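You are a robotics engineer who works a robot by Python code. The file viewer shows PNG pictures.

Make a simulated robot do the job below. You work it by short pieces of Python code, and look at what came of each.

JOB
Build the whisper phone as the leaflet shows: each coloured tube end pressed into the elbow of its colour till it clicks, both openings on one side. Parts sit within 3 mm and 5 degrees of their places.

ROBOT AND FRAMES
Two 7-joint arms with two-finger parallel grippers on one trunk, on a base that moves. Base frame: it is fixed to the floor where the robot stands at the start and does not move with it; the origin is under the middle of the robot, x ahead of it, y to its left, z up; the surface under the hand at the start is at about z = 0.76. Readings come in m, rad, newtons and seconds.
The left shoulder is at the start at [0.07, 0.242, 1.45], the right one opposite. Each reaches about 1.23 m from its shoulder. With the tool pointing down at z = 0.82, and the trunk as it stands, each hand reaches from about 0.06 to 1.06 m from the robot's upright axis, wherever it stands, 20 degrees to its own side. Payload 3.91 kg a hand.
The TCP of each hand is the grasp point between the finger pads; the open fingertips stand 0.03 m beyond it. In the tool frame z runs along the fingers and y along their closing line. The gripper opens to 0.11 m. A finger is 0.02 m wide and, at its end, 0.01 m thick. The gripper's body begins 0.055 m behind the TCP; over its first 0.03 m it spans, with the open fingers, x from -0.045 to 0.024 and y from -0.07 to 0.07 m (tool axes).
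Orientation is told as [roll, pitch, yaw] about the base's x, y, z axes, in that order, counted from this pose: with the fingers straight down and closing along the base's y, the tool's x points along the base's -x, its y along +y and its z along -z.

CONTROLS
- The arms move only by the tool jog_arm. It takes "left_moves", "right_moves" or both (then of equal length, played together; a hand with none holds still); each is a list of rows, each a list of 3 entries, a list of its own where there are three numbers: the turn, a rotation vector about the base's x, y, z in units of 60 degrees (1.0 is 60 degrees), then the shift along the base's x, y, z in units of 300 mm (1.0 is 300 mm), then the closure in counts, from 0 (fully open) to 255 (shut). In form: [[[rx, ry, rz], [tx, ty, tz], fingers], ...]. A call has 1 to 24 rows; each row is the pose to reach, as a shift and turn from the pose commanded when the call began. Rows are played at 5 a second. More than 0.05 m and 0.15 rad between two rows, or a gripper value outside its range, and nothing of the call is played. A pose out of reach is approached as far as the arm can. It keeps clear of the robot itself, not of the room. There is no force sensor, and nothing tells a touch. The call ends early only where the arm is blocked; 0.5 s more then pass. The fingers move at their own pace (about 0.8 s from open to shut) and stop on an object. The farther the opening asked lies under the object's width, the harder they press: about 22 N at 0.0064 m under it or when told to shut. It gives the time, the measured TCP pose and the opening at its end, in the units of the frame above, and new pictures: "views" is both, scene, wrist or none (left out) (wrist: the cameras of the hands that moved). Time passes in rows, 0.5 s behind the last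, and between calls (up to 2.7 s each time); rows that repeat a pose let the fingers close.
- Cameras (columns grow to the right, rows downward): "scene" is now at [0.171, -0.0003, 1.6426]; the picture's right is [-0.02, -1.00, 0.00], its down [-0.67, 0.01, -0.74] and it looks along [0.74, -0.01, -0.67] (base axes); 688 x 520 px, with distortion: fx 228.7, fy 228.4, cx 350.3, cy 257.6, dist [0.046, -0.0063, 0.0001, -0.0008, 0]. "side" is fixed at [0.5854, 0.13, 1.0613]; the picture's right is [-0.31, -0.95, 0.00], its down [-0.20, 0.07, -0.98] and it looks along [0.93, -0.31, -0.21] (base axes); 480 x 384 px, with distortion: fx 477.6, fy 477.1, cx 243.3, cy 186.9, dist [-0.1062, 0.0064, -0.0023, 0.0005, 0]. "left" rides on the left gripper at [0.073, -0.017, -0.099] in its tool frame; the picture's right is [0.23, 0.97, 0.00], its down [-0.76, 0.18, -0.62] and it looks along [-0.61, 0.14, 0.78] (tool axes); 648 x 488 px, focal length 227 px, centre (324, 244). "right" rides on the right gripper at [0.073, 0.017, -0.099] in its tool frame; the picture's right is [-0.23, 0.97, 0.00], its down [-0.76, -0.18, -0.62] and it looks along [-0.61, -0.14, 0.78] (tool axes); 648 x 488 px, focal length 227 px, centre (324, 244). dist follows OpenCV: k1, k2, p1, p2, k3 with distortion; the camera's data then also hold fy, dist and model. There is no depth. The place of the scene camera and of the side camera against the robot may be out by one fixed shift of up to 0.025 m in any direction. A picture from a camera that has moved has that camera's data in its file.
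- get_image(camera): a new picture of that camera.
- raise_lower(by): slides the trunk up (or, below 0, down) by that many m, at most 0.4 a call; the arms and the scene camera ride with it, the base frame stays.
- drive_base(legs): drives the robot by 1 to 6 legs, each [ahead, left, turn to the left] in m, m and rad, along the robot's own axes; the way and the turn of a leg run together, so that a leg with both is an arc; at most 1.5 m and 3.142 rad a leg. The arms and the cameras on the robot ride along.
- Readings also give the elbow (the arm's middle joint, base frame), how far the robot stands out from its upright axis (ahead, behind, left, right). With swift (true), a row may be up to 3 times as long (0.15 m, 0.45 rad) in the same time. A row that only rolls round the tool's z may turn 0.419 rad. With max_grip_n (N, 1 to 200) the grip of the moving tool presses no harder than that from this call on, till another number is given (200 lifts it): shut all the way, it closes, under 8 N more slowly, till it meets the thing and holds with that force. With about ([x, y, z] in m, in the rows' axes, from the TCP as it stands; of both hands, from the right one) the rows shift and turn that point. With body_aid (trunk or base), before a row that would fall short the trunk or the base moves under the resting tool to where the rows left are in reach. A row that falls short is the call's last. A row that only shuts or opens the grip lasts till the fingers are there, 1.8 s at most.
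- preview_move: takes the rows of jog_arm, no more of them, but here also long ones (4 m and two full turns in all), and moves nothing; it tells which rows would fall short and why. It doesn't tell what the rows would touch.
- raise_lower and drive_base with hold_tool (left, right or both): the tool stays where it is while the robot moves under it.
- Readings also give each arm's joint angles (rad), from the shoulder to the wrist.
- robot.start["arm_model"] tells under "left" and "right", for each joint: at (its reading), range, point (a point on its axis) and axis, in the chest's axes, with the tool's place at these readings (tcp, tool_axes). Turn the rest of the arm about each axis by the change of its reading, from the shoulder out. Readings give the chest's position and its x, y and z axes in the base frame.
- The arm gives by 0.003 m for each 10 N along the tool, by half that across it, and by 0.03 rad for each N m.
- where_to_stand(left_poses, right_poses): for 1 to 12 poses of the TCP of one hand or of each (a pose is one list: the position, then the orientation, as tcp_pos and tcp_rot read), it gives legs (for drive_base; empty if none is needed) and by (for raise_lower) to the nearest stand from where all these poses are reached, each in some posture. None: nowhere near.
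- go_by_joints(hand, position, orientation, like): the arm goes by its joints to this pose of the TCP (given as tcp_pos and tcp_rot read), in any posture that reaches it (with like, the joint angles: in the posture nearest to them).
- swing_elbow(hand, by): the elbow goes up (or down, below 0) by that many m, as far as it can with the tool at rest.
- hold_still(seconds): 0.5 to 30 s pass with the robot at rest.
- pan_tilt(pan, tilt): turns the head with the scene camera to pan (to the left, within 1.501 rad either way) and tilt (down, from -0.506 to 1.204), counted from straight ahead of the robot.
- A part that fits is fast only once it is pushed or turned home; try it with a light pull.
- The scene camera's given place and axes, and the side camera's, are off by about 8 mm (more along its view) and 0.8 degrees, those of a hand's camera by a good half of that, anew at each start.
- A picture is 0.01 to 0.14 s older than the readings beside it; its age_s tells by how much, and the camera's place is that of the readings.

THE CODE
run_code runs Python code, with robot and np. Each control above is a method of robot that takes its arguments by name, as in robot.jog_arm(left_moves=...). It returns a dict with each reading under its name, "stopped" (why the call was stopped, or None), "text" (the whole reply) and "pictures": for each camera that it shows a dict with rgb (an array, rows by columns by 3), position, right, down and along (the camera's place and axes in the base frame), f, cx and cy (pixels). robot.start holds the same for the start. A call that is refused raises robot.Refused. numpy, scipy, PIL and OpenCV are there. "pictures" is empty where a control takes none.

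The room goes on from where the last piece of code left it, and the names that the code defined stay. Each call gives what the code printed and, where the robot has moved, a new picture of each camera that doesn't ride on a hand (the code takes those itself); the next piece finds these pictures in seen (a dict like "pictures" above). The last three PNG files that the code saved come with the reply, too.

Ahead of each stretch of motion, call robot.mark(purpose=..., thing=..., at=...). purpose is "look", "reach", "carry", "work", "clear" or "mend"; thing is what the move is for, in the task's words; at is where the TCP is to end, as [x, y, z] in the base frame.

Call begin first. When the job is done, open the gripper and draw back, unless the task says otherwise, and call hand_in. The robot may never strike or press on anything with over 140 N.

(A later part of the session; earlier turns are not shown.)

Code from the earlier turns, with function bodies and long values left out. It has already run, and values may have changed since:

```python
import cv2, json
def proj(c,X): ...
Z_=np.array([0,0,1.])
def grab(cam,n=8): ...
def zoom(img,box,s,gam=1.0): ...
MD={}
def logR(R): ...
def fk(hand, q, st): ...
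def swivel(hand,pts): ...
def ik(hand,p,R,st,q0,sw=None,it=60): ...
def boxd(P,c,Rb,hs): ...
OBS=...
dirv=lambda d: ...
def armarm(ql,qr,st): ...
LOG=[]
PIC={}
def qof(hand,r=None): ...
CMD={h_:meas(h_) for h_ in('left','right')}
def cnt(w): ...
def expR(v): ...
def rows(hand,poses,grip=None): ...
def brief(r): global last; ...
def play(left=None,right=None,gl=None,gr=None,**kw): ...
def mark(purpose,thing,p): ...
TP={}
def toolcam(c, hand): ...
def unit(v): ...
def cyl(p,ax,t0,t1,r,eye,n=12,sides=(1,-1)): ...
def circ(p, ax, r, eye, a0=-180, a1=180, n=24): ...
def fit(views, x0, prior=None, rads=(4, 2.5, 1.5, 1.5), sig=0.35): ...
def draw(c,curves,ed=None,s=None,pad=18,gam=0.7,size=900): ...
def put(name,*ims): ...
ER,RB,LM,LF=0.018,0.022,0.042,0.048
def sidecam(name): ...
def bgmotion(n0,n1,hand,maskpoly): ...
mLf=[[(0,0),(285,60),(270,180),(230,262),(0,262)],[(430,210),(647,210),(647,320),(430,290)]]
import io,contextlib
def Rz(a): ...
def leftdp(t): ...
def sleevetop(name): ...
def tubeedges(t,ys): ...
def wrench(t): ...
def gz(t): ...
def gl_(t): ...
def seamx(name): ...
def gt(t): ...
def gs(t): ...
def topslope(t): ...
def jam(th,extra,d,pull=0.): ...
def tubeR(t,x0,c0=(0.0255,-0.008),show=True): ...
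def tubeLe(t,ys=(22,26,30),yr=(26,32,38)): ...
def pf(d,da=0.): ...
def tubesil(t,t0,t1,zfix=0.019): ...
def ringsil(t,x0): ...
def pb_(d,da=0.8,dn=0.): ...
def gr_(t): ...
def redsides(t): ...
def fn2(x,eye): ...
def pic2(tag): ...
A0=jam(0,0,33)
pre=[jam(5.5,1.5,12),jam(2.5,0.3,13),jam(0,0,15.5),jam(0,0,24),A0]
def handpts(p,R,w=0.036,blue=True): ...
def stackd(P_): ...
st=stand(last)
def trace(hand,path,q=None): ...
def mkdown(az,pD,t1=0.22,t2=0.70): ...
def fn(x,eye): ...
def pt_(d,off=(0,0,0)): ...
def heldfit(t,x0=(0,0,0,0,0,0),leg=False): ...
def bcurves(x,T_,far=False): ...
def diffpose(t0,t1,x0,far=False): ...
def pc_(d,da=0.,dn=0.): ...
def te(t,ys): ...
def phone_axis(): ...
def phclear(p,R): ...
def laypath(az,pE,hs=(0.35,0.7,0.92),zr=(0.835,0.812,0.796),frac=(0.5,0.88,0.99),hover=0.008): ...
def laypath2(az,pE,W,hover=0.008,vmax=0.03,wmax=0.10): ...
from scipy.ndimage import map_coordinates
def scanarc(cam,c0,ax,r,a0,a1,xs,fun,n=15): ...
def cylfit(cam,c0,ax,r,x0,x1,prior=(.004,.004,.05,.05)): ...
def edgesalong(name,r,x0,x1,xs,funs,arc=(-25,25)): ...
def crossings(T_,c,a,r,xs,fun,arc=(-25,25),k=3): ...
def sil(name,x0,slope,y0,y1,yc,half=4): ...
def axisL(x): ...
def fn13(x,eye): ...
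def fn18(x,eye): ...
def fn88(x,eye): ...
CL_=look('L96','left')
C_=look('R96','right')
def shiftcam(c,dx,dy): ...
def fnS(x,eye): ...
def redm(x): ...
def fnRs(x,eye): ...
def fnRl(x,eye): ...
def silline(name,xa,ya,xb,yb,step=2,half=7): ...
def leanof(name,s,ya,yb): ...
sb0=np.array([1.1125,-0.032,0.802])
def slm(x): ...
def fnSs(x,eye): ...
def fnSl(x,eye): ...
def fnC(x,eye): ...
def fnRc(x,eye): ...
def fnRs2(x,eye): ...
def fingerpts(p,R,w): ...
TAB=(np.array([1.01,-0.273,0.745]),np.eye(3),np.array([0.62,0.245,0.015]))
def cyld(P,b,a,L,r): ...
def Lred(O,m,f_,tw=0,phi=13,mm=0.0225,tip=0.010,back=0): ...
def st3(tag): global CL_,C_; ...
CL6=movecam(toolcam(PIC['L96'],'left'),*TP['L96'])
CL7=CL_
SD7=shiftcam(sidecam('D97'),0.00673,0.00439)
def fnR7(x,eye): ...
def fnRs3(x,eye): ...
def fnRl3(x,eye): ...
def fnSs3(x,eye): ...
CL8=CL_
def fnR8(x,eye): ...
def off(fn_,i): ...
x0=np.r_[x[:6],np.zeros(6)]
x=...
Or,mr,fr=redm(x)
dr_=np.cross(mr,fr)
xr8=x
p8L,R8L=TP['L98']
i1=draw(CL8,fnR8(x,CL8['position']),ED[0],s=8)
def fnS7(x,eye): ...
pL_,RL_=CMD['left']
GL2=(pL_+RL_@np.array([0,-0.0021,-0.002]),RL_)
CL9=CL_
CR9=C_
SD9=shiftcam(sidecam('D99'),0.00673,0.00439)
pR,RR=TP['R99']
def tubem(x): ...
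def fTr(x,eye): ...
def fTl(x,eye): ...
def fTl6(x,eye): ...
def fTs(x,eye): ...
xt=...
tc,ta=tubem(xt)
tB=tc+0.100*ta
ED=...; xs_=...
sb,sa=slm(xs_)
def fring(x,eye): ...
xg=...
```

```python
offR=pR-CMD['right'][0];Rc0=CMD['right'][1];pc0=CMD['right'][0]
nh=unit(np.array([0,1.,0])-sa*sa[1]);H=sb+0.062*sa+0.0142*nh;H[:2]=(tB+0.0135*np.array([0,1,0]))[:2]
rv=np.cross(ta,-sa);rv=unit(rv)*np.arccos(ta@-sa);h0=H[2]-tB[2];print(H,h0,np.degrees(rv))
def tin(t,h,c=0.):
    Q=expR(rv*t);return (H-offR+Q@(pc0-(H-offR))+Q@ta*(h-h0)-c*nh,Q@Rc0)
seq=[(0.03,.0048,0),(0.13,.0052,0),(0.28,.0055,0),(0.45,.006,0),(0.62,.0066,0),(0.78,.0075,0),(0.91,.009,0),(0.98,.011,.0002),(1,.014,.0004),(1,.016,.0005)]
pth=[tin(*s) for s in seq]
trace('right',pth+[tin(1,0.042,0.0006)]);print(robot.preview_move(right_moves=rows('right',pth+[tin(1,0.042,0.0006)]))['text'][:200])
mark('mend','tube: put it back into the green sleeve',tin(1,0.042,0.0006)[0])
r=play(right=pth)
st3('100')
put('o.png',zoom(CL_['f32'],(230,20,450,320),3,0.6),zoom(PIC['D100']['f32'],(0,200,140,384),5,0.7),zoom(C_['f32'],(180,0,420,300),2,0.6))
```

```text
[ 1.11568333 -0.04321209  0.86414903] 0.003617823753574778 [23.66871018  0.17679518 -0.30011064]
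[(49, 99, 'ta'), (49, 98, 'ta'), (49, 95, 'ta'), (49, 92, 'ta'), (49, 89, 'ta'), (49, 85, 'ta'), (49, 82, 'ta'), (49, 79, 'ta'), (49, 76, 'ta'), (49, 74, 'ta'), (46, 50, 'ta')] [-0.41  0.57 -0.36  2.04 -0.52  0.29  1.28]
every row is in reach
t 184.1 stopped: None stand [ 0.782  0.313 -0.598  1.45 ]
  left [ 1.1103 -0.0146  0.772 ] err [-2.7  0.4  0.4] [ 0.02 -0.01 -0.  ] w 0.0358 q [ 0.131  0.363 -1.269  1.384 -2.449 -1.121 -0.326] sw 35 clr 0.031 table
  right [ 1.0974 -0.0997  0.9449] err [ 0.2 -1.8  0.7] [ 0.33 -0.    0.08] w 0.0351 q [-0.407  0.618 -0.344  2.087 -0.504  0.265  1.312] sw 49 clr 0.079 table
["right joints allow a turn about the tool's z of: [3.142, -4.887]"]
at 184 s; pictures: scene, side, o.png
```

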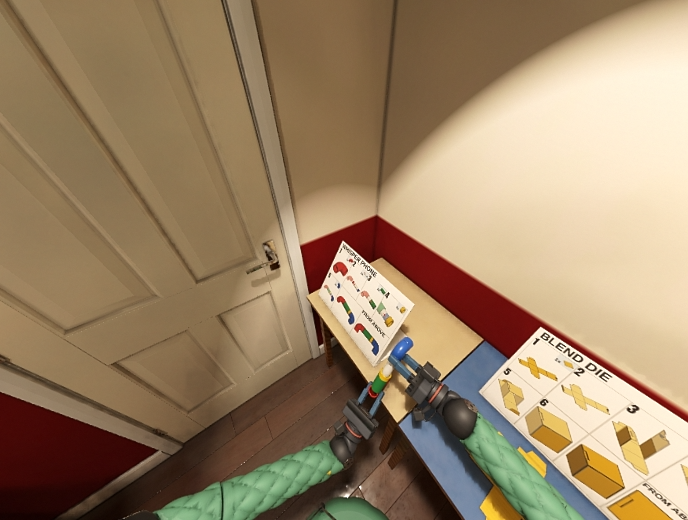

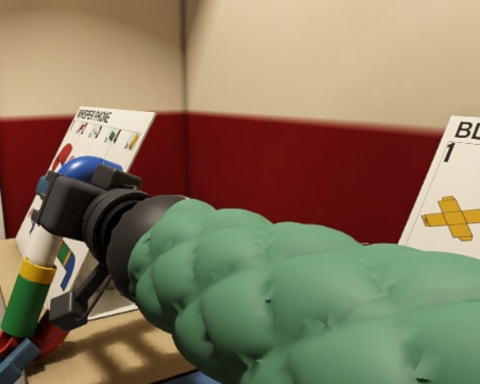

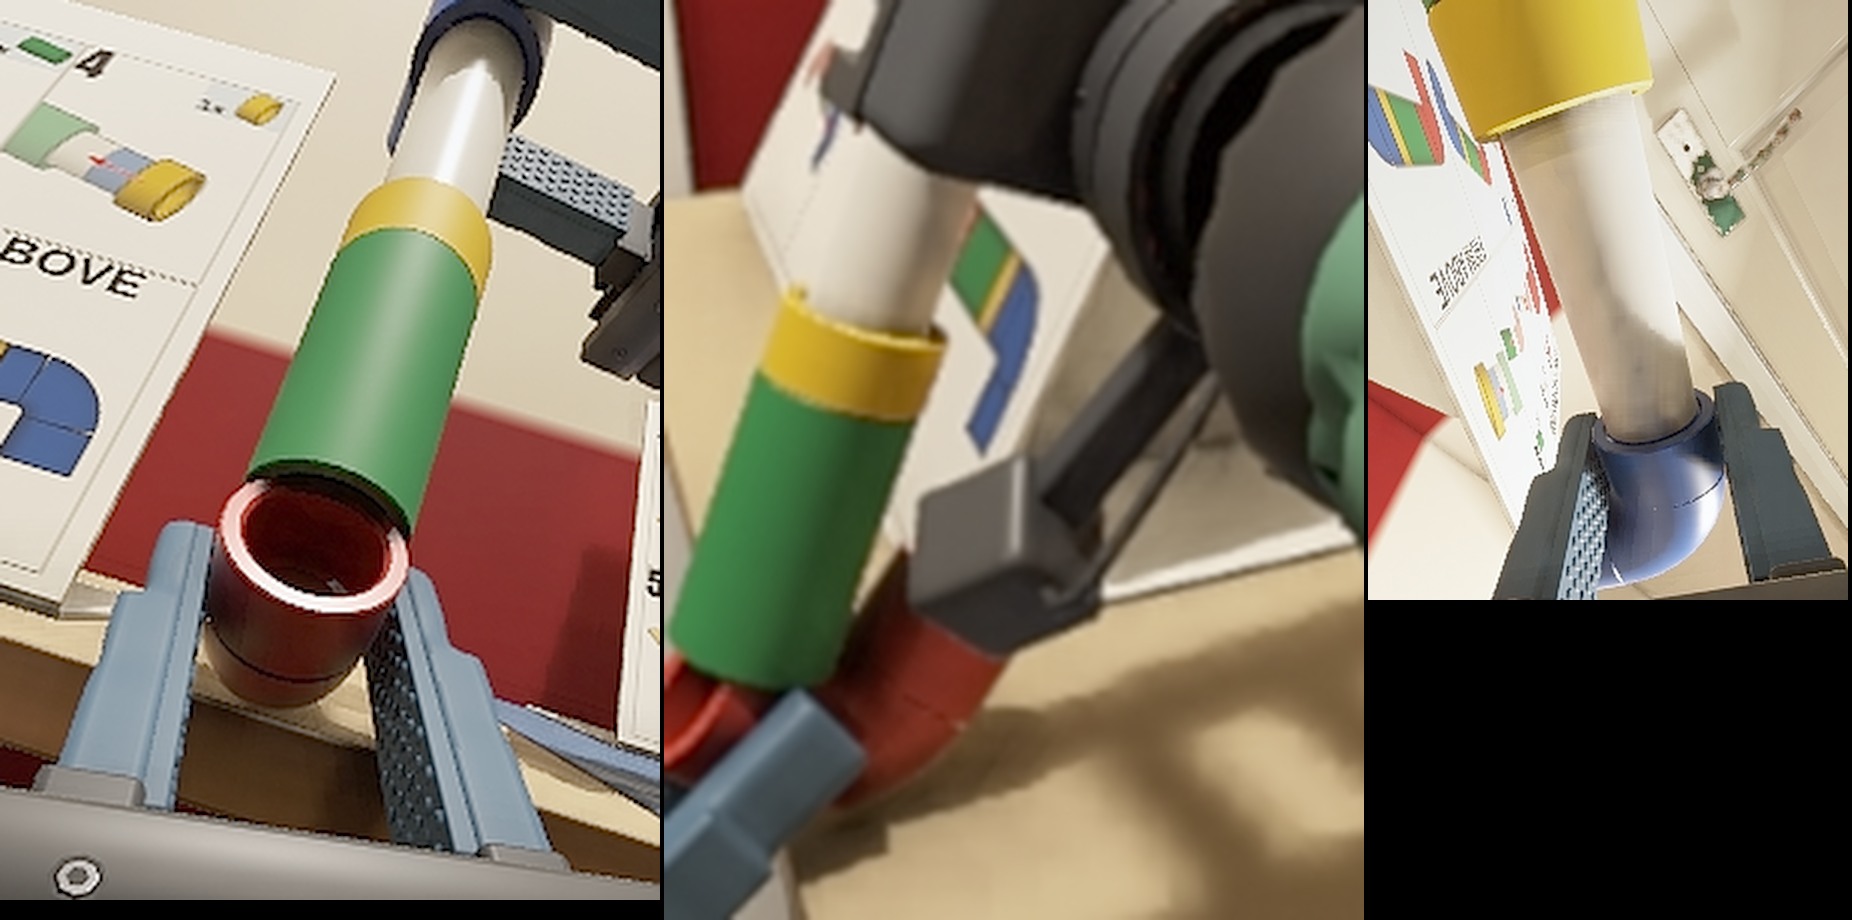

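```python
CL0=CL_;pL0,RL0=TP['L100'];pR0,RR0=TP['R100']
x,ED=fit([(CL0,fnR8,None)],xr8[:6],prior=[.002,.002,.002,.02,.02,.02],rads=(2,1.5,1.5))
Or,mr,fr=redm(x);Mr=Or+0.042*mr;print('mouth',Mr,mr,fr,'tool',RL0.T@(Mr-pL0),RL0.T@mr,RL0.T@fr)
TUc=np.array([0.0111,-0.0001,0.0192]);TUa=unit(np.array([1,-0.0141,0.0012]))
tc=pR0+RR0@TUc;ta=RR0@TUa;tB=tc+0.1*ta
# where the tube's axis meets the sleeve's bottom plane
sbT=tB+ta*((sb-tB)@ta);print('tube end',tB,'axis at sleeve bottom',sbT,'sleeve bottom',sb,'gap',(sb-tB)@ta)
dd_=unit(np.cross(mr,-ta));u_=np.cross(dd_,mr)  # in the mouth plane, toward the sleeve
k=((sb-Mr)@ta)/(u_@ta);P0=Mr+k*u_;print('e_r',k,'e_s',np.linalg.norm(P0-sbT),P0,np.degrees(np.arccos(mr@-ta)))
Mw=np.array([1.1145,-0.057,0.884]);fw=dirv(-80)
Er=np.c_[mr,fr,np.cross(mr,fr)];QL=np.c_[Z_,fw,np.cross(Z_,fw)]@Er.T
# right hand: tube straight down, blue opening along fw
Et=np.c_[ta,unit(RR0@np.array([0,-1.,0])-ta*(ta@RR0@np.array([0,-1.,0]))),np.zeros(3)];Et[:,2]=np.cross(Et[:,0],Et[:,1])
QR=np.c_[-Z_,fw,np.cross(-Z_,fw)]@Et.T
P1=Mw+QR@(P0-sbT);P1[2]=Mw[2];slide=Mw-(P1+QL@(Mr-P0));print('P1',P1,'slide',slide,np.degrees(logR(QL)),np.degrees(logR(QR)))
offL=pL0-CMD['left'][0];offR=pR0-CMD['right'][0];cL=CMD['left'];cR_=CMD['right'];hin=(sb-tB)@ta-0.019
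def pair(s,lift,sl,ins,bias=0.):
    P=P0+(P1-P0)*np.array([s,s,lift]);Ql=expR(logR(QL)*s);Qr=expR(logR(QR)*s)
    return (P+Ql@(pL0-P0)+sl*slide+bias*unit(slide)-offL,Ql@cL[1]),(P+Qr@(pR0-P0+ins*hin*ta)-offR,Qr@cR_[1])
ss=(1-np.cos(np.pi*np.arange(1,14)/13))/2*0.6+0.4*np.arange(1,14)/13
seq=[(0,0,0,.3),(0,0,0,.7),(0,0.03,0,.95,.0005)]+[(s,min(1,0.06+s**0.85*0.94),0,1,0.0015) for s in ss]+[(1,1,.35,1),(1,1,.7,1),(1,1,.92,1),(1,1,1,1)]
PP=[pair(*s) for s in seq];pl_,pr_=[a for a,b in PP],[b for a,b in PP]
ql=trace('left',pl_);qr=trace('right',pr_);print('arm-arm',armarm(ql,qr,st))
print([round(boxd(np.r_[fingerpts(*x_,0.036),handpts(*x_,0.036,False)[96:]],*TAB).min()*1e3) for x_ in pl_])
print([round(min(boxd(handpts(*x_),*OBS[k_]).min() for k_ in('table','leaf'))*1e3) for x_ in pr_])
print([round(np.linalg.norm(handpts(*a,0.036,False)[:,None]-handpts(*b)[None],axis=2).min()*1e3) for a,b in PP])
print(robot.preview_move(left_moves=rows('left',pl_),right_moves=rows('right',pr_))['text'][:300])
```

```text
fit n 62 rms px 0.29 x(mm) [  0.59   4.89  -7.35 190.01 115.54  48.35] sd [ 0.21  0.39  0.2   5.92 15.62 12.52]
mouth [ 1.11406096 -0.01630852  0.79629615] [-0.08166856  0.70665958  0.70282465] [ 0.19506855 -0.68020827  0.70658685] tool [ 0.0194074  -0.00033329  0.01404348] [ 0.97214621  0.00920742 -0.23419432] [0.23391142 0.02471761 0.97194367]
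tube end [ 1.11450309 -0.05002971  0.84462494] axis at sleeve bottom [ 1.11384536 -0.03050785  0.80169304] sleeve bottom [ 1.1149012  -0.03027583  0.80178236] gap 0.04716655536581036
e_r 0.011496881969605844 e_s 0.006769426771206191 [ 1.11457822 -0.02437758  0.80446935] 69.750742541591
P1 [ 1.11520927 -0.05026783  0.884     ] slide [-0.00044836 -0.01822609  0.        ] [45.18087327  3.93262065 -3.06496683] [-24.45026366  -0.8298021    0.02777544]
[(36, 31, 'ta'), (36, 31, 'ta'), (36, 31, 'ta'), (35, 31, 'ta'), (35, 34, 'ta'), (35, 36, 'ta'), (34, 39, 'ta'), (33, 43, 'ta'), (32, 49, 'ta'), (29, 57, 'ta'), (24, 66, 'ta'), (15, 76, 'ta'), (0, 85, 'ta'), (-11, 92, 'ta'), (-16, 99, 'ta'), (-19, 103, 'ta'), (-20, 100, 'ta'), (-20, 97, 'ta'), (-21, 95, 'ta'), (-21, 94, 'ta')] [-0.43 -0.03 -0.42  1.96 -2.32  0.47 -1.05]
[(48, 66, 'ta'), (46, 56, 'ta'), (46, 52, 'ta'), (46, 58, 'ta'), (46, 65, 'ta'), (47, 72, 'ta'), (47, 80, 'ta'), (48, 89, 'ta'), (48, 98, 'ta'), (49, 107, 'ta'), (50, 115, 'ta'), (50, 123, 'ta'), (51, 129, 'ta'), (51, 135, 'ta'), (52, 139, 'ta'), (52, 142, 'ta'), (52, 142, 'ta'), (52, 142, 'ta'), (52, 142, 'ta'), (52, 142, 'ta')] [-0.36  0.74 -0.46  2.26 -0.72  0.02  1.14]
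arm-arm 0.069
[6, 6, 8, 14, 19, 26, 33, 41, 50, 58, 66, 73, 79, 84, 88, 90, 90, 90, 90, 90]
[37, 37, 37, 40, 43, 47, 52, 57, 63, 70, 76, 82, 87, 91, 95, 97, 97, 97, 97, 97]
[93, 88, 84, 84, 84, 85, 85, 82, 78, 73, 69, 66, 62, 55, 49, 45, 42, 39, 37, 37]
every row is in reach
at 184 s; pictures: scene, side
```

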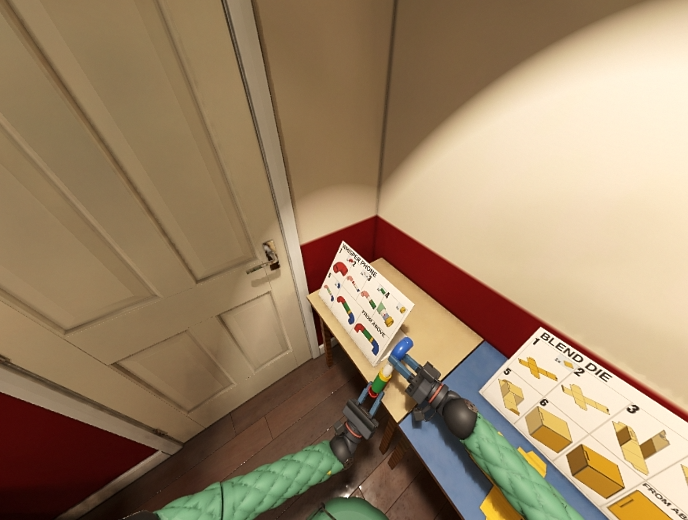

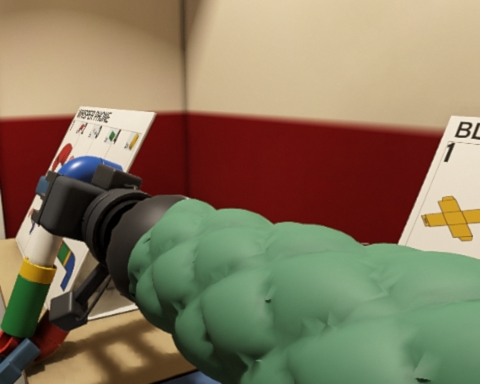

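```python
for sw in(None,35,50,65):
    q=qof('left');Q=[q];s0=swivel('left',fk('left',q,st)[2])
    for i,(p_,R_) in enumerate(pl_):
        q,e=ik('left',p_,R_,st,q,None if sw is None else s0+(np.radians(sw)-s0)*min(1,i/10));Q.append(q)
    Q=np.array(Q);print(sw,'max step',np.round(np.abs(np.diff(Q,axis=0)).max(0),2),'q6',np.round(Q[::2,5],2),'end',np.round(q,2),np.round(fk('left',q,st)[2][3],3))
print(MD['left']['rng'].T)
print([ (round(l['clock']),l['left_joint angles']) for l in LOG[5:13]])
```

```text
None max step [0.14 0.15 0.21 0.06 0.12 0.25 0.16] q6 [-1.12 -1.13 -1.07 -0.93 -0.72 -0.47 -0.14  0.3   0.46  0.46  0.47] end [-0.43 -0.03 -0.42  1.96 -2.32  0.47 -1.05] [0.8   0.558 0.946]
35 max step [0.01 0.02 0.01 0.06 0.25 0.1  0.25] q6 [-1.12 -1.12 -1.07 -0.93 -0.74 -0.55 -0.43 -0.41 -0.44 -0.45 -0.46] end [ 0.12  0.52 -1.18  1.96 -0.81 -0.46 -1.94] [1.176 0.629 0.972]
50 max step [0.03 0.03 0.03 0.06 0.17 0.07 0.15] q6 [-1.12 -1.13 -1.1  -1.   -0.85 -0.73 -0.64 -0.61 -0.62 -0.63 -0.63] end [ 0.36  0.57 -1.46  1.96 -0.92 -0.63 -1.66] [1.269 0.593 1.011]
65 max step [0.06 0.03 0.05 0.06 0.15 0.05 0.11] q6 [-1.12 -1.15 -1.14 -1.07 -0.98 -0.91 -0.86 -0.81 -0.81 -0.81 -0.81] end [ 0.61  0.57 -1.75  1.96 -0.94 -0.81 -1.46] [1.346 0.537 1.06 ]
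[[-1.15192 -0.40143 -2.56563  0.03491 -2.86234 -2.00713 -3.00197]
 [ 2.96706  2.56563  2.56563  2.51327  2.86234  2.00713  3.00197]]
[(22, [-0.136, 0.641, -1.066, 2.037, -1.873, -0.361, 0.49]), (24, [-0.136, 0.641, -1.066, 2.039, -1.873, -0.36, 0.49]), (26, [-0.136, 0.641, -1.065, 2.037, -1.871, -0.36, 0.49]), (31, [-0.134, 0.639, -1.061, 2.035, -1.864, -0.354, 0.489]), (33, [-0.112, 0.401, -0.911, 1.929, -1.66, -0.127, 0.243]), (34, [-0.124, 0.394, -0.897, 1.932, -1.641, -0.115, 0.216]), (39, [0.127, 0.396, -1.194, 1.581, -2.532, -0.93, -0.394]), (40, [0.127, 0.396, -1.194, 1.58, -2.532, -0.932, -0.394])]
at 184 s; pictures: none, as the robot has not moved
```

```python
N=17;ss=(1-np.cos(np.pi*np.arange(1,N+1)/N))/2*0.6+0.4*np.arange(1,N+1)/N
seq=[(0,0,0,.3),(0,0,0,.7),(0,0.03,0,.95,.0005)]+[(s,min(1,0.06+s**0.85*0.94),0.25*max(0,(s-0.7)/0.3),1,0.0015) for s in ss]
PP=[pair(*s) for s in seq];pl_,pr_=[a for a,b in PP],[b for a,b in PP]
mark('mend','red elbow: turn it upright under the sleeve and tube',pl_[-1][0])
r=play(left=pl_,right=pr_,max_grip_n=200)
st3('101')
put('o.png',zoom(CL_['f32'],(230,0,450,320),3,0.6),zoom(PIC['D101']['f32'],(0,100,140,384),3,0.7),zoom(C_['f32'],(180,0,420,300),2,0.6))
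```

```text
t 188.7 stopped: None stand [ 0.779  0.312 -0.597  1.45 ]
  left [ 1.1121 -0.0276  0.8675] err [-0.8 -0.6  0. ] [-0.08  0.12 -0.18] w 0.0355 q [-0.438  0.009 -0.433  1.984 -2.321  0.449 -1.021] sw -18 clr 0.104 table
  right [ 1.0952 -0.0584  1.0137] err [-0.6  0.8  0.1] [0.21 0.15 0.03] w 0.0351 q [-0.363  0.744 -0.459  2.274 -0.688  0.016  1.119] sw 53 clr 0.146 table
["left joints allow a turn about the tool's z of: [2.618, 0.0]", "right joints allow a turn about the tool's z of: [5.411, -4.887]"]
at 189 s; pictures: scene, side, o.png
```

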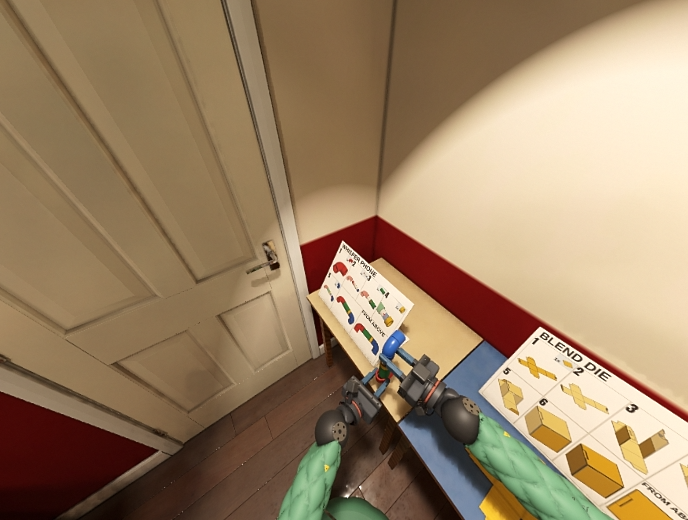

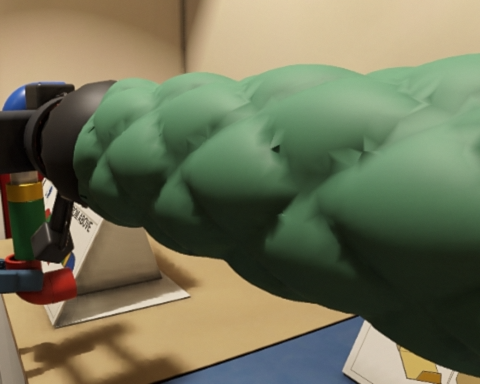

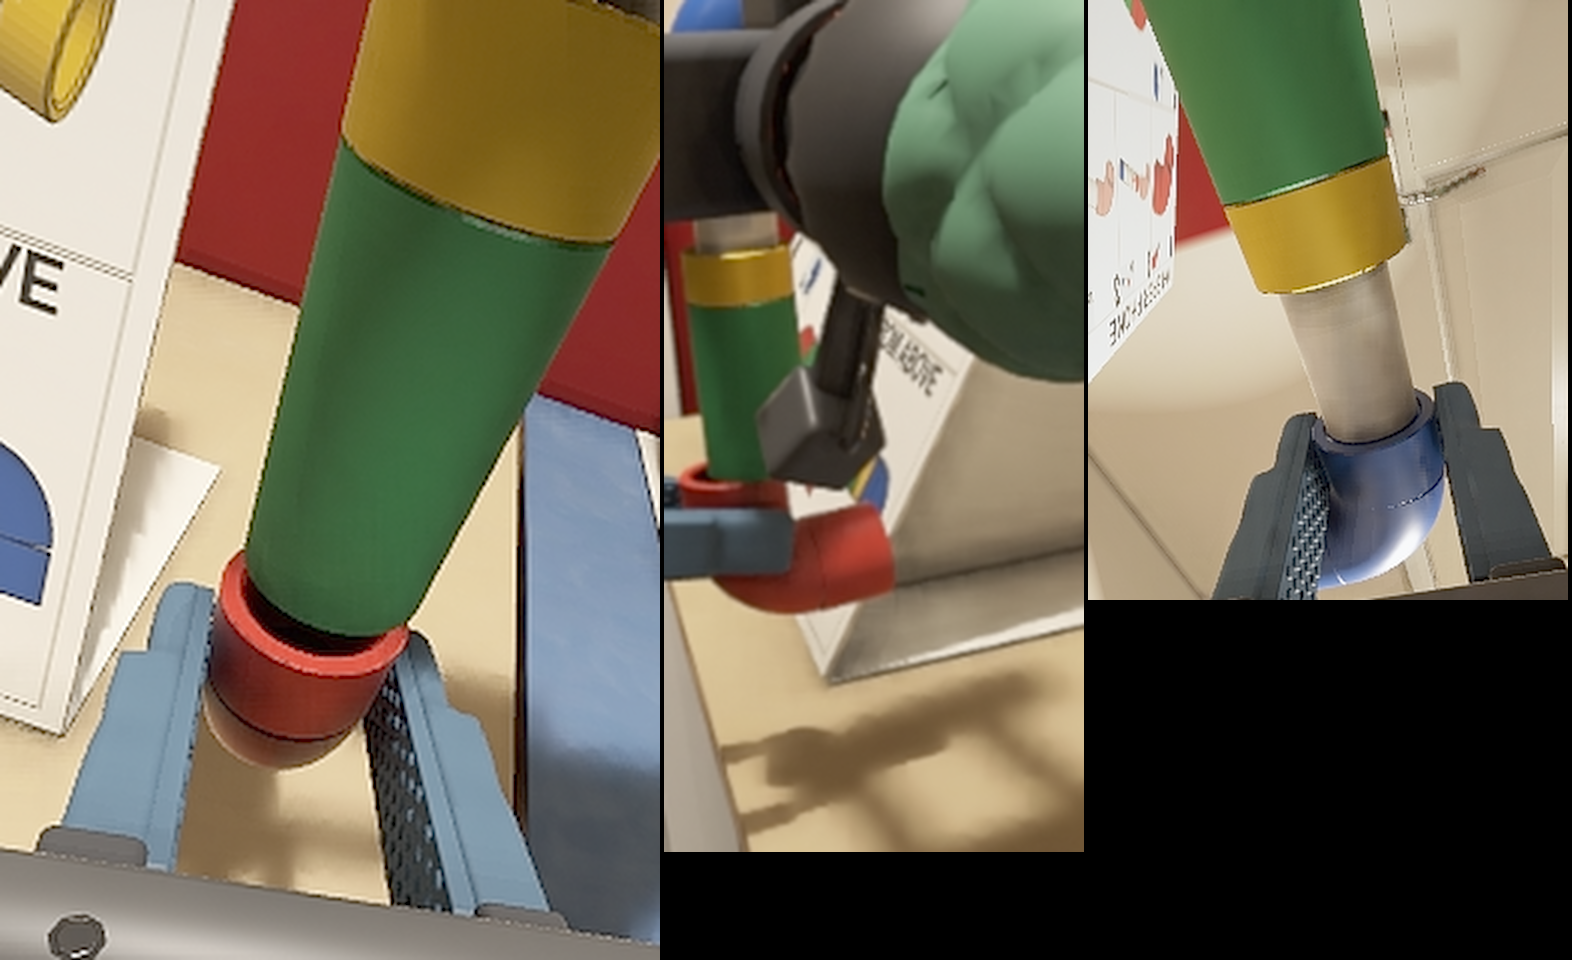

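```python
print(last['text'])
PIC['S101']=grab('scene',4)
pL0,RL0=TP['L101'];pR0,RR0=TP['R101'];CL0=CL_;CR0=C_
Mt0=np.array([0.0194,-0.0003,0.014]);mt0=unit(np.array([0.972,0.009,-0.234]));ft0=unit(np.array([0.234,0.025,0.972]));ft0=unit(ft0-mt0*(ft0@mt0))
def redT(x):
    Q=expR(x[3:6]);return Mt0+x[:3],Q@mt0,Q@ft0
def fnRT(x,eye):
    M,m,f_=redT(x);O=M-0.042*m;d=np.cross(m,f_);t=np.radians(np.linspace(-100,100,20))[:,None];t2=np.radians(np.linspace(-60,60,10))[:,None];t3=np.radians(np.linspace(-60,60,12))[:,None]
    return [M+0.0178*(-f_*np.cos(t)+d*np.sin(t)),M+0.0143*(-f_*np.cos(t3)+d*np.sin(t3))]+[O+0.0218*m+0.018*(-f_*np.cos(t2)+d*np.sin(t2))]
TL=toolcam(PIC['L101'],'left')
xrt,ED=fit([(TL,fnRT,None)],np.zeros(6),prior=[.001,.001,.001,.02,.02,.02],rads=(2,1.5,1.5));Mt,mt,ft=redT(xrt);print(Mt,mt,ft)
Mr=pL0+RL0@Mt;mr=RL0@mt;fr=RL0@ft;print('mouth',Mr,mr,fr)
tc=pR0+RR0@TUc;ta=RR0@TUa;tB=tc+0.1*ta;print('tube end',tB,ta)
def fnS8(x,eye):
    b=Mr+x[0]*np.array([1,0,0])+x[1]*np.array([0,1,0]);a=unit(np.array([x[2],x[3],1]));return cyl(b,a,0.006,0.056,0.018,eye,14)+circ(b+0.0004*a,a,0.018,eye,-55,55,14)
xs8,ED2=fit([(CL0,fnS8,None)],[0.002,-0.012,0,0],prior=[.005,.005,.03,.03],rads=(5,3,2,1.5));print('sleeve bottom',Mr+[xs8[0],xs8[1],0])
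put('o.png',draw(TL,fnRT(xrt,TL['position']),ED[0],s=8),draw(CL0,fnS8(xs8,CL0['position']),ED2[0],s=4),zoom(PIC['S101']['f32'],(250,380,450,520),3,0.7))
```

```text
clock: 188.7
left_tcp_pos: [1.0911, 0.217, 0.8675]
left_tcp_rot: [0.057, 1.336, 2.044]
left_width: 0.0355
left_joint angles: [-0.438, 0.009, -0.433, 1.984, -2.321, 0.449, -1.021]
left_elbow: [0.6618, 0.7401, 0.9456]
right_tcp_pos: [1.0813, 0.1832, 1.0137]
right_tcp_rot: [1.331, -1.557, -0.936]
right_width: 0.0351
right_joint angles: [-0.363, 0.744, -0.459, 2.274, -0.688, 0.016, 1.119]
right_elbow: [0.4362, -0.058, 1.0558]
left joints allow a turn about the tool's z of: [2.618, 0.0]
right joints allow a turn about the tool's z of: [5.411, -4.887]
trunk travel left (down, up): [-0.895, 0.045]
robot x, y, heading: [0.6995, 0.4824, -0.385]
stands out: [0.508, 0.27, 0.316, 0.695]
chest position: [0.6981, 0.4751, 1.4498]
chest axes: [[0.93, -0.3675, -0.0018], [0.3675, 0.93, 0.0027], [0.0007, -0.0032, 1.0]]
head pan, tilt: [-0.019, 0.728]
fit n 47 rms px 0.36 x(mm) [  0.43  -0.09  -0.63  -8.88  23.64 -15.67] sd [ 0.31  0.1   0.41 18.7   7.7   9.1 ]
[ 0.01982703 -0.00039224  0.01336664] [ 0.96638455 -0.00836468 -0.25696483] [0.25710057 0.02975614 0.96592643]
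mouth [ 1.11617968 -0.04466279  0.8838397 ] [0.01737069 0.02817709 0.99945201] [ 0.16584007 -0.98583798  0.02491094]
tube end [ 1.1148185  -0.05524592  0.90265181] [-0.00155097 -0.00119393 -0.99999808]
fit n 46 rms px 0.25 x(mm) [ -1.33  -9.93   2.96 -15.87] sd [0.09 0.2  2.2  8.34]
sleeve bottom [ 1.11485028 -0.05458814  0.8838397 ]
at 189 s; pictures: none, as the robot has not moved
```

```python
print(A0);print(len(pre),np.round([p for p,R in pre],3))
for k in ['R84','R85','R86','R88','R89','R90','R91']: print(k,np.round(TP[k][0],4),np.round(TP[k][1].T.ravel(),3))
put('o.png',draw(TL,fnRT(xrt,TL['position']),ED[0],s=7),zoom(PIC['S101']['f32'],(250,380,450,520),3,0.7))
```

```text
(array([ 1.09731385, -0.06176337,  1.00770257]), array([[ 0.0059993 , -0.18233886,  0.98321745],
       [ 0.01399838,  0.98315411,  0.1822417 ],
       [-0.99988402,  0.01267012,  0.00845069]]))
5 [[ 1.109 -0.059  0.988]
 [ 1.102 -0.061  0.988]
 [ 1.097 -0.062  0.99 ]
 [ 1.097 -0.062  0.999]
 [ 1.097 -0.062  1.008]]
R84 [ 1.1098 -0.0606  1.0307] [-0.936  0.339 -0.091  0.341  0.94  -0.004  0.084 -0.035 -0.996]
R85 [ 1.1127 -0.0578  0.9974] [-0.937  0.339 -0.087  0.341  0.94  -0.002  0.081 -0.032 -0.996]
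R86 [ 1.1122 -0.0567  0.9925] [-0.936  0.341 -0.088  0.342  0.94   0.008  0.085 -0.023 -0.996]
R88 [ 1.0705 -0.253   0.7966] [-0.742  0.67   0.001  0.67   0.742 -0.    -0.001  0.001 -1.   ]
R89 [ 1.0713 -0.2541  0.7962] [-0.743  0.67   0.003  0.67   0.743  0.001 -0.001  0.002 -1.   ]
R90 [ 1.0739 -0.2563  0.7966] [-0.743  0.67   0.002  0.67   0.743  0.001 -0.001  0.002 -1.   ]
R91 [ 1.0965 -0.059   1.0024] [ 0.004  0.016 -1.    -0.184  0.983  0.015  0.983  0.184  0.007]
at 189 s; pictures: o.png
```

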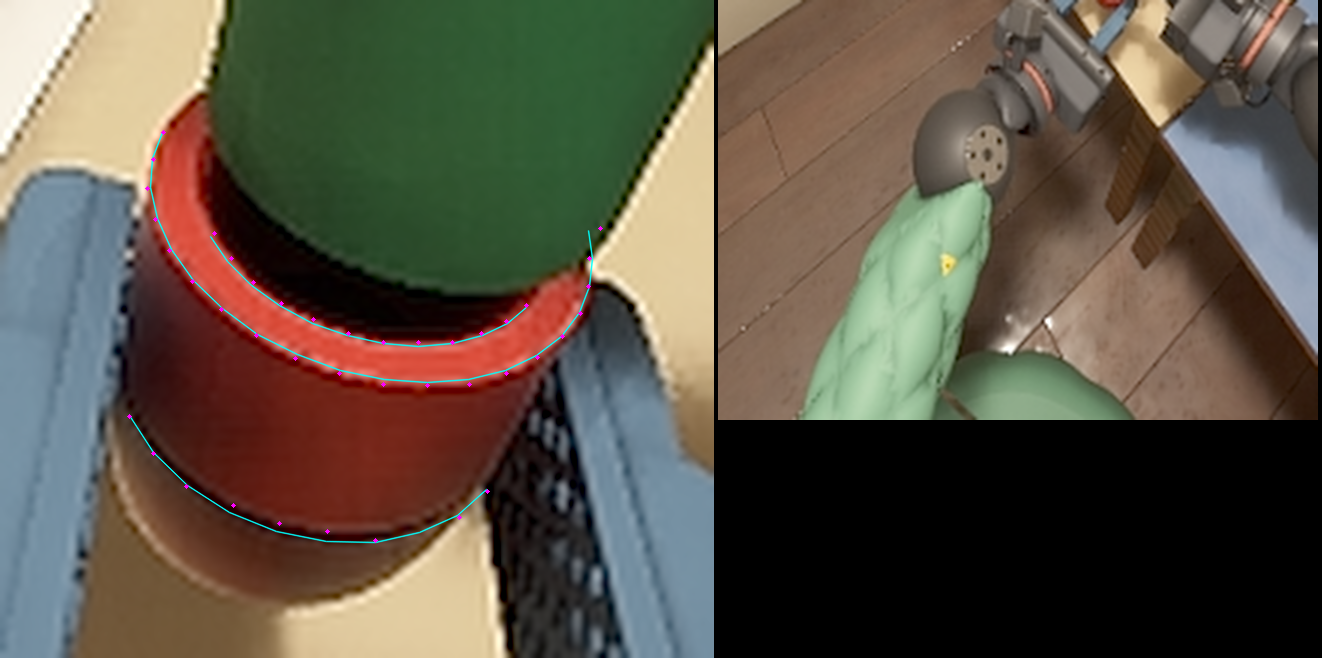

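```python
mt=unit(np.array([0.969,0,-0.247]));mr=RL0@mt
rvL=np.cross(mr,Z_);dL=np.array([tB[0],tB[1]+0.0002,Mr[2]])-Mr;print(np.degrees(rvL),dL)
cL=CMD['left'];cR_=CMD['right'];offL=pL0-cL[0]
def lsl(t):
    Q=expR(rvL*t);return (Mr-offL+Q@(cL[0]-(Mr-offL))+dL*t,Q@cL[1])
hgap=tB[2]-Mr[2]
def rdn(h): return (cR_[0]+np.array([0,0,-(hgap-h)]),cR_[1])
pl_=[lsl(t) for t in(.3,.65,.92,1,1,1,1)];pr_=[rdn(h) for h in(.017,.013,.008,.004,.001,-.002,-.004)]
mark('mend','red tube end: back into the red elbow',pr_[-1][0])
r=play(left=pl_,right=pr_)
st3('102')
put('o.png',zoom(CL_['f32'],(230,0,480,320),3,0.6),zoom(PIC['D102']['f32'],(0,100,140,384),3,0.7),zoom(C_['f32'],(180,0,420,300),2,0.6))
print(TP['L102'][0],TP['R102'][0])
```

```text
[ 0.94227113 -0.64039741  0.        ] [-0.00136117 -0.01038313  0.        ]
t 190.5 stopped: None stand [ 0.779  0.312 -0.598  1.45 ]
  left [ 1.1109 -0.0376  0.867 ] err [-0.8 -0.5 -0.7] [ 0.41  0.15 -0.29] w 0.0355 q [-0.417  0.012 -0.457  1.976 -2.419  0.445 -0.937] sw -18 clr 0.099 table
  right [ 1.0958 -0.0604  0.9922] err [ 0.1 -1.2  1.4] [0.17 0.22 0.03] w 0.0351 q [-0.379  0.705 -0.443  2.231 -0.693  0.063  1.1  ] sw 51 clr 0.125 table
["left joints allow a turn about the tool's z of: [2.618, 0.0]", "right joints allow a turn about the tool's z of: [3.84, -4.712]"]
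[ 1.11024604 -0.03811122  0.86722466] [ 1.09603324 -0.0602166   0.99157704]
at 190 s; pictures: scene, side, o.png
```

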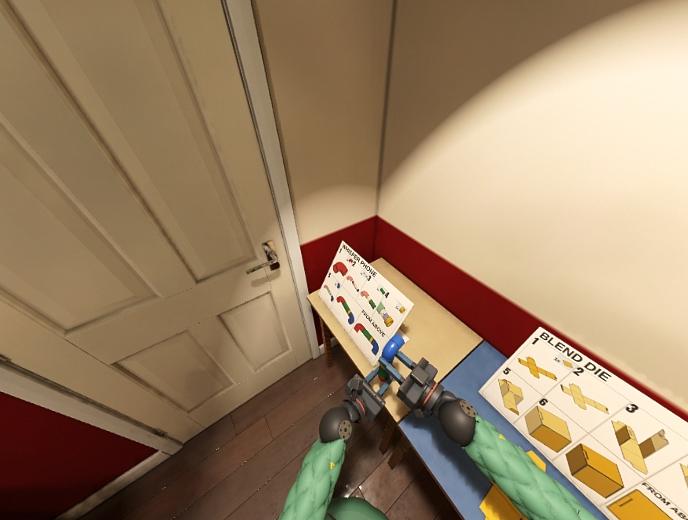

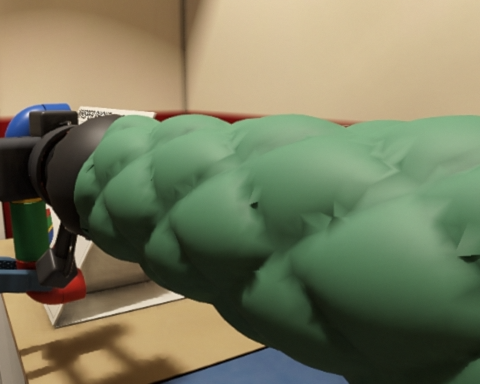

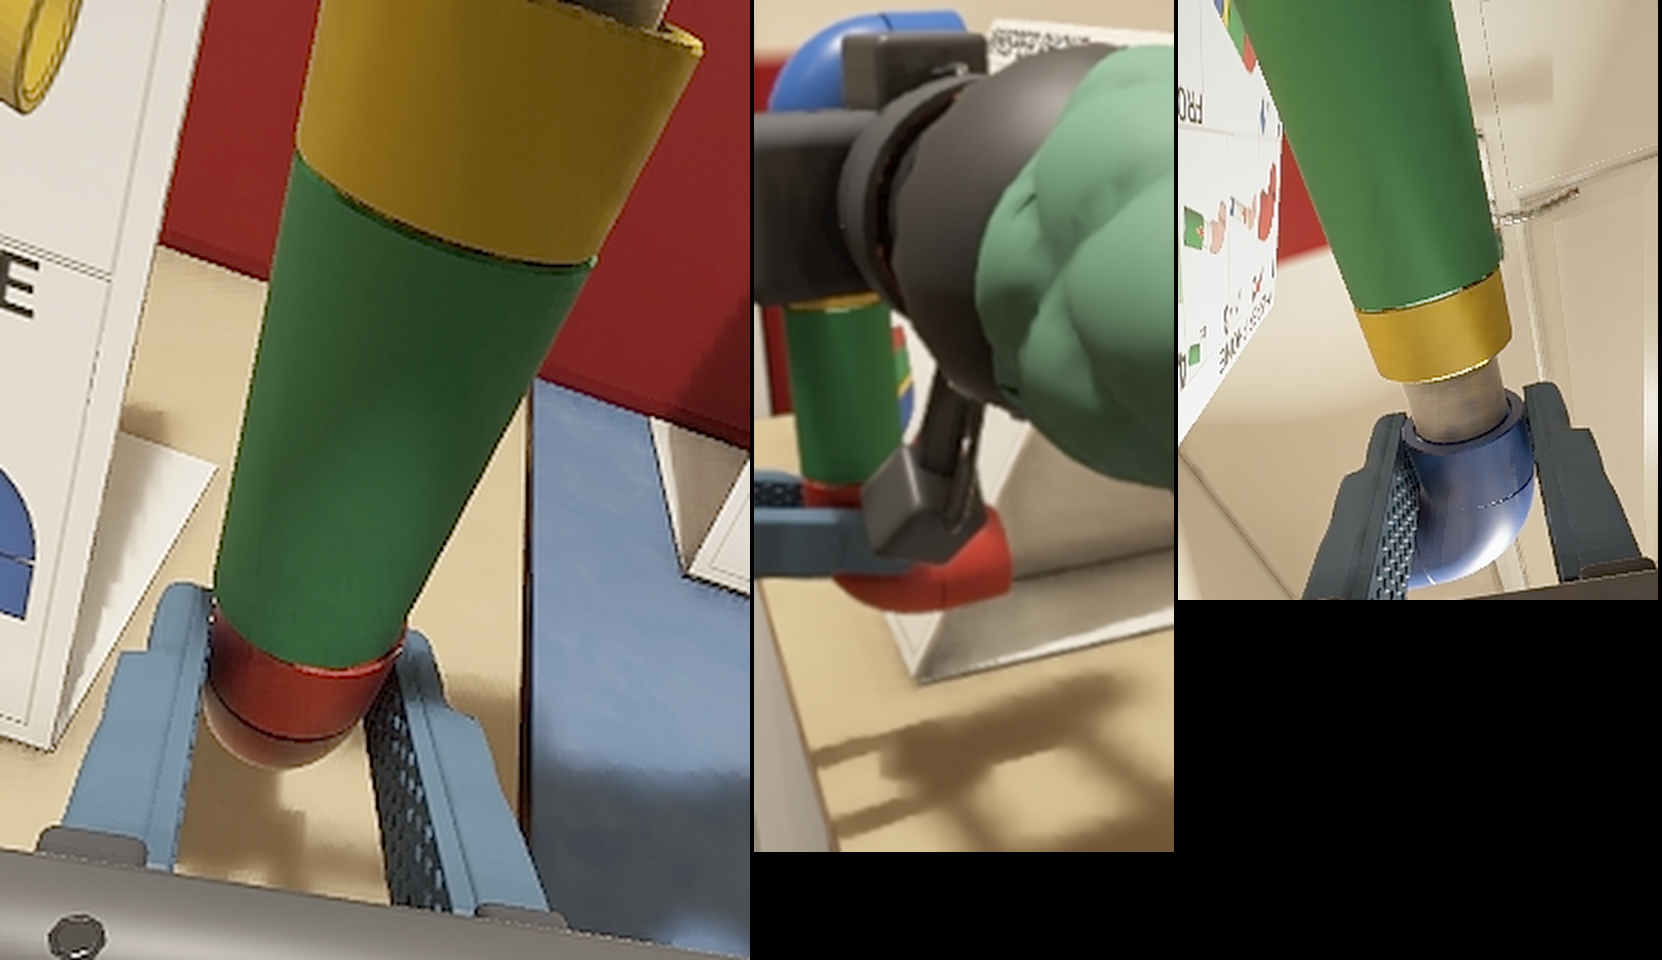

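```python
def sleevetop2(name,x0=0.022,x1=0.075):
    T_=toolcam(PIC[name],'right');arc=circ(np.array([0,-0.0004,0.0187]),np.array([1.,0,0]),ER,T_['position'],-25,25,21)[0]
    xs=np.arange(x0,x1,0.00005);im=T_['f32'][...,0]-T_['f32'][...,1];v=np.array([map_coordinates(im,proj(T_,arc+[x,0,0])[:,::-1].T,order=1).mean() for x in xs])
    j=np.where(v>0.5*(v.max()+v[-40:].mean()))[0][-1];return xs[j]*1e3
for k in['R95','R101','R102']: print(k,round(sleevetop2(k),2),seamx(k))
put('o.png',zoom(PIC['L102']['f32'],(0,0,648,488),2,0.7));print(mLf)
```

```text
R95 28.65 -9.250000000000028
R101 68.2 -9.30000000000003
R102 47.5 -9.30000000000003
[[(0, 0), (285, 60), (270, 180), (230, 262), (0, 262)], [(430, 210), (647, 210), (647, 320), (430, 290)]]
at 190 s; pictures: o.png
```

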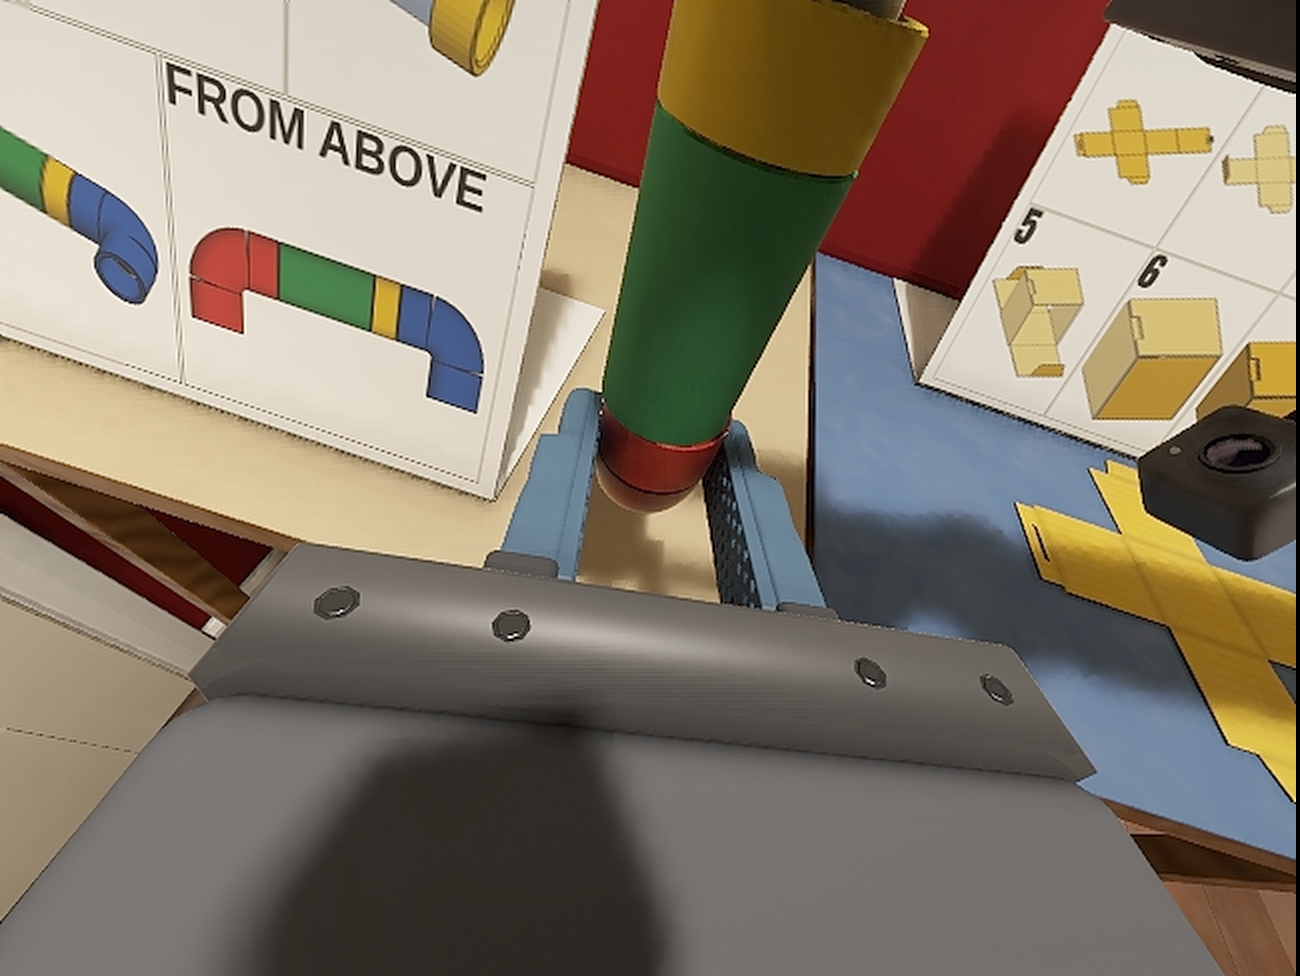

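```python
def relpose(t):
    pL_,RL_=TP['L'+t];pR_,RR_=TP['R'+t];M=pL_+RL_@Mt;m=RL_@mt;c=pR_+RR_@TUc;a=RR_@TUa;e=c+0.1*a
    print(t,'mouth',np.round(M,4),'m',np.round(m,3),'tube end-mouth mm',np.round((e-M)*1e3,1),'tube axis',np.round(-a,3));return M,m,e,a
relpose('101');Mr,mr,tB,ta=relpose('102')
xs8,ED2=fit([(CL_,fnS8,None)],[0.001,0,0,0],prior=[.005,.005,.03,.03],rads=(3,2,1.5))
# leaflet rectified
nl=unit(np.cross([1,0,0],[0,-0.148,0.257]));o_=np.array([1.174,-0.073,0.767]);up_=unit(np.array([0,-0.148,0.257]))
A_,B_=np.meshgrid(np.linspace(0.17,0.0,1700),np.linspace(0.11,0.02,900));P_=o_+A_[...,None]*np.array([1,0,0])+B_[...,None]*up_
uv=proj(CL_,P_.reshape(-1,3)).reshape(900,1700,2).astype(np.float32);im=cv2.remap(CL_['rgb'],uv[...,0],uv[...,1],cv2.INTER_CUBIC);put('o.png',im)
```

```text
101 mouth [ 1.1162 -0.0447  0.8838] m [0.011 0.016 1.   ] tube end-mouth mm [ -1.4 -10.6  18.8] tube axis [0.002 0.001 1.   ]
102 mouth [ 1.1141 -0.0557  0.883 ] m [-0.001 -0.007  1.   ] tube end-mouth mm [ 0.6 -1.3 -2.6] tube axis [0.003 0.001 1.   ]
fit n 46 rms px 0.24 x(mm) [  1.45   0.09  -4.31 -22.78] sd [0.08 0.15 2.12 6.93]
at 190 s; pictures: o.png
```

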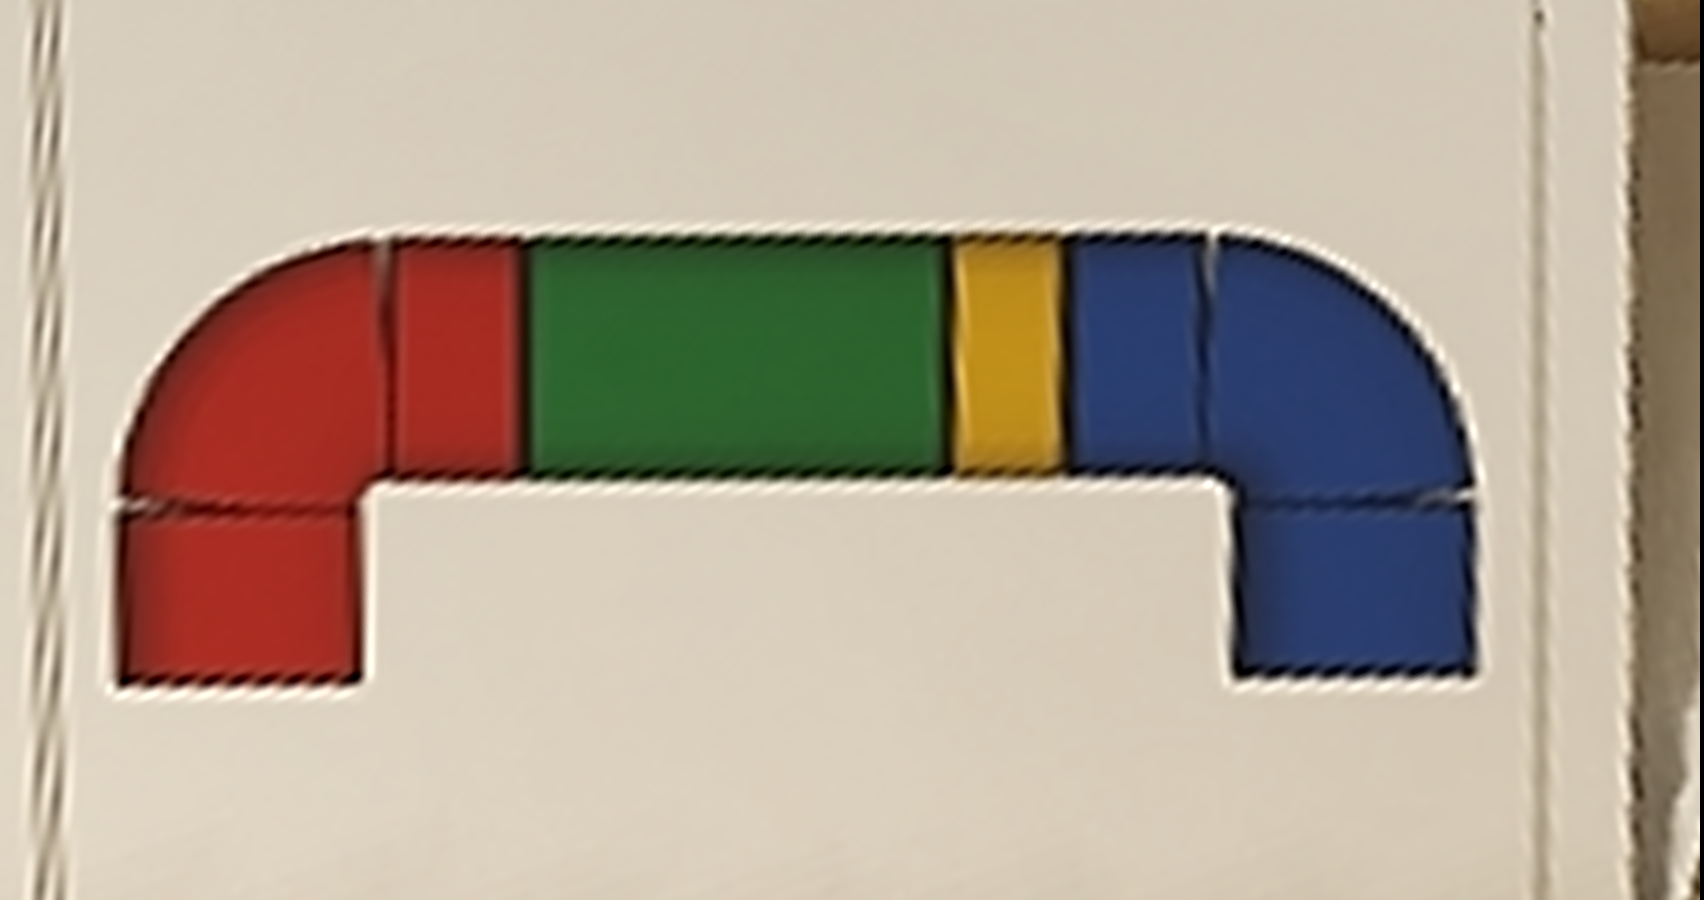

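```python
cR_=CMD['right'];sh=np.array([-0.0009,0.0009,0])
pr_=[(cR_[0]+sh*s+[0,0,-h],cR_[1]) for s,h in((.8,0.0),(1,.002),(1,.006),(1,.010),(1,.0135))]
mark('mend','red tube end: down into the red elbow',pr_[-1][0])
r=play(right=pr_)
st3('103');relpose('103');print(sleevetop2('R103')-28.65)
mL2=[[(0,5),(290,5),(245,245),(0,170)],[(555,15),(647,50),(647,195),(570,215),(465,195)]]
def leftdp2(t0,t):
    b=io.StringIO()
    with contextlib.redirect_stdout(b): bgmotion('L'+t0,'L'+t,'left',mL2)
    s=b.getvalue();return np.array([float(v) for v in s.split('dp [')[1].split(']')[0].split()]),np.array([float(v) for v in s.split('drot [')[1].split(']')[0].split()])
print(leftdp2('103','102'))
put('o.png',zoom(CL_['f32'],(230,0,480,320),3,0.6),zoom(C_['f32'],(240,90,390,300),4,0.55))
```

```text
t 191.7 stopped: None stand [ 0.779  0.313 -0.597  1.45 ]
  left [ 1.1107 -0.0372  0.8675] err [-1.  -0.1 -0.2] [ 0.31  0.06 -0.35] w 0.0355 q [-0.417  0.014 -0.459  1.977 -2.417  0.443 -0.937] sw -18 clr 0.1 table
  right [ 1.0951 -0.0591  0.977 ] err [ 0.3 -0.8 -0.3] [ 0.09  0.12 -0.03] w 0.0351 q [-0.394  0.677 -0.428  2.203 -0.698  0.099  1.079] sw 49 clr 0.11 table
["right joints allow a turn about the tool's z of: [3.84, -4.712]"]
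103 mouth [ 1.1138 -0.0553  0.8835] m [-0.003 -0.006  1.   ] tube end-mouth mm [  0.2  -1.3 -17.4] tube axis [0.001 0.004 1.   ]
3.3500000000002856
(array([ 0.23, -0.34, -0.67]), array([0.06, 0.09, 0.03]))
at 192 s; pictures: scene, side, o.png
```

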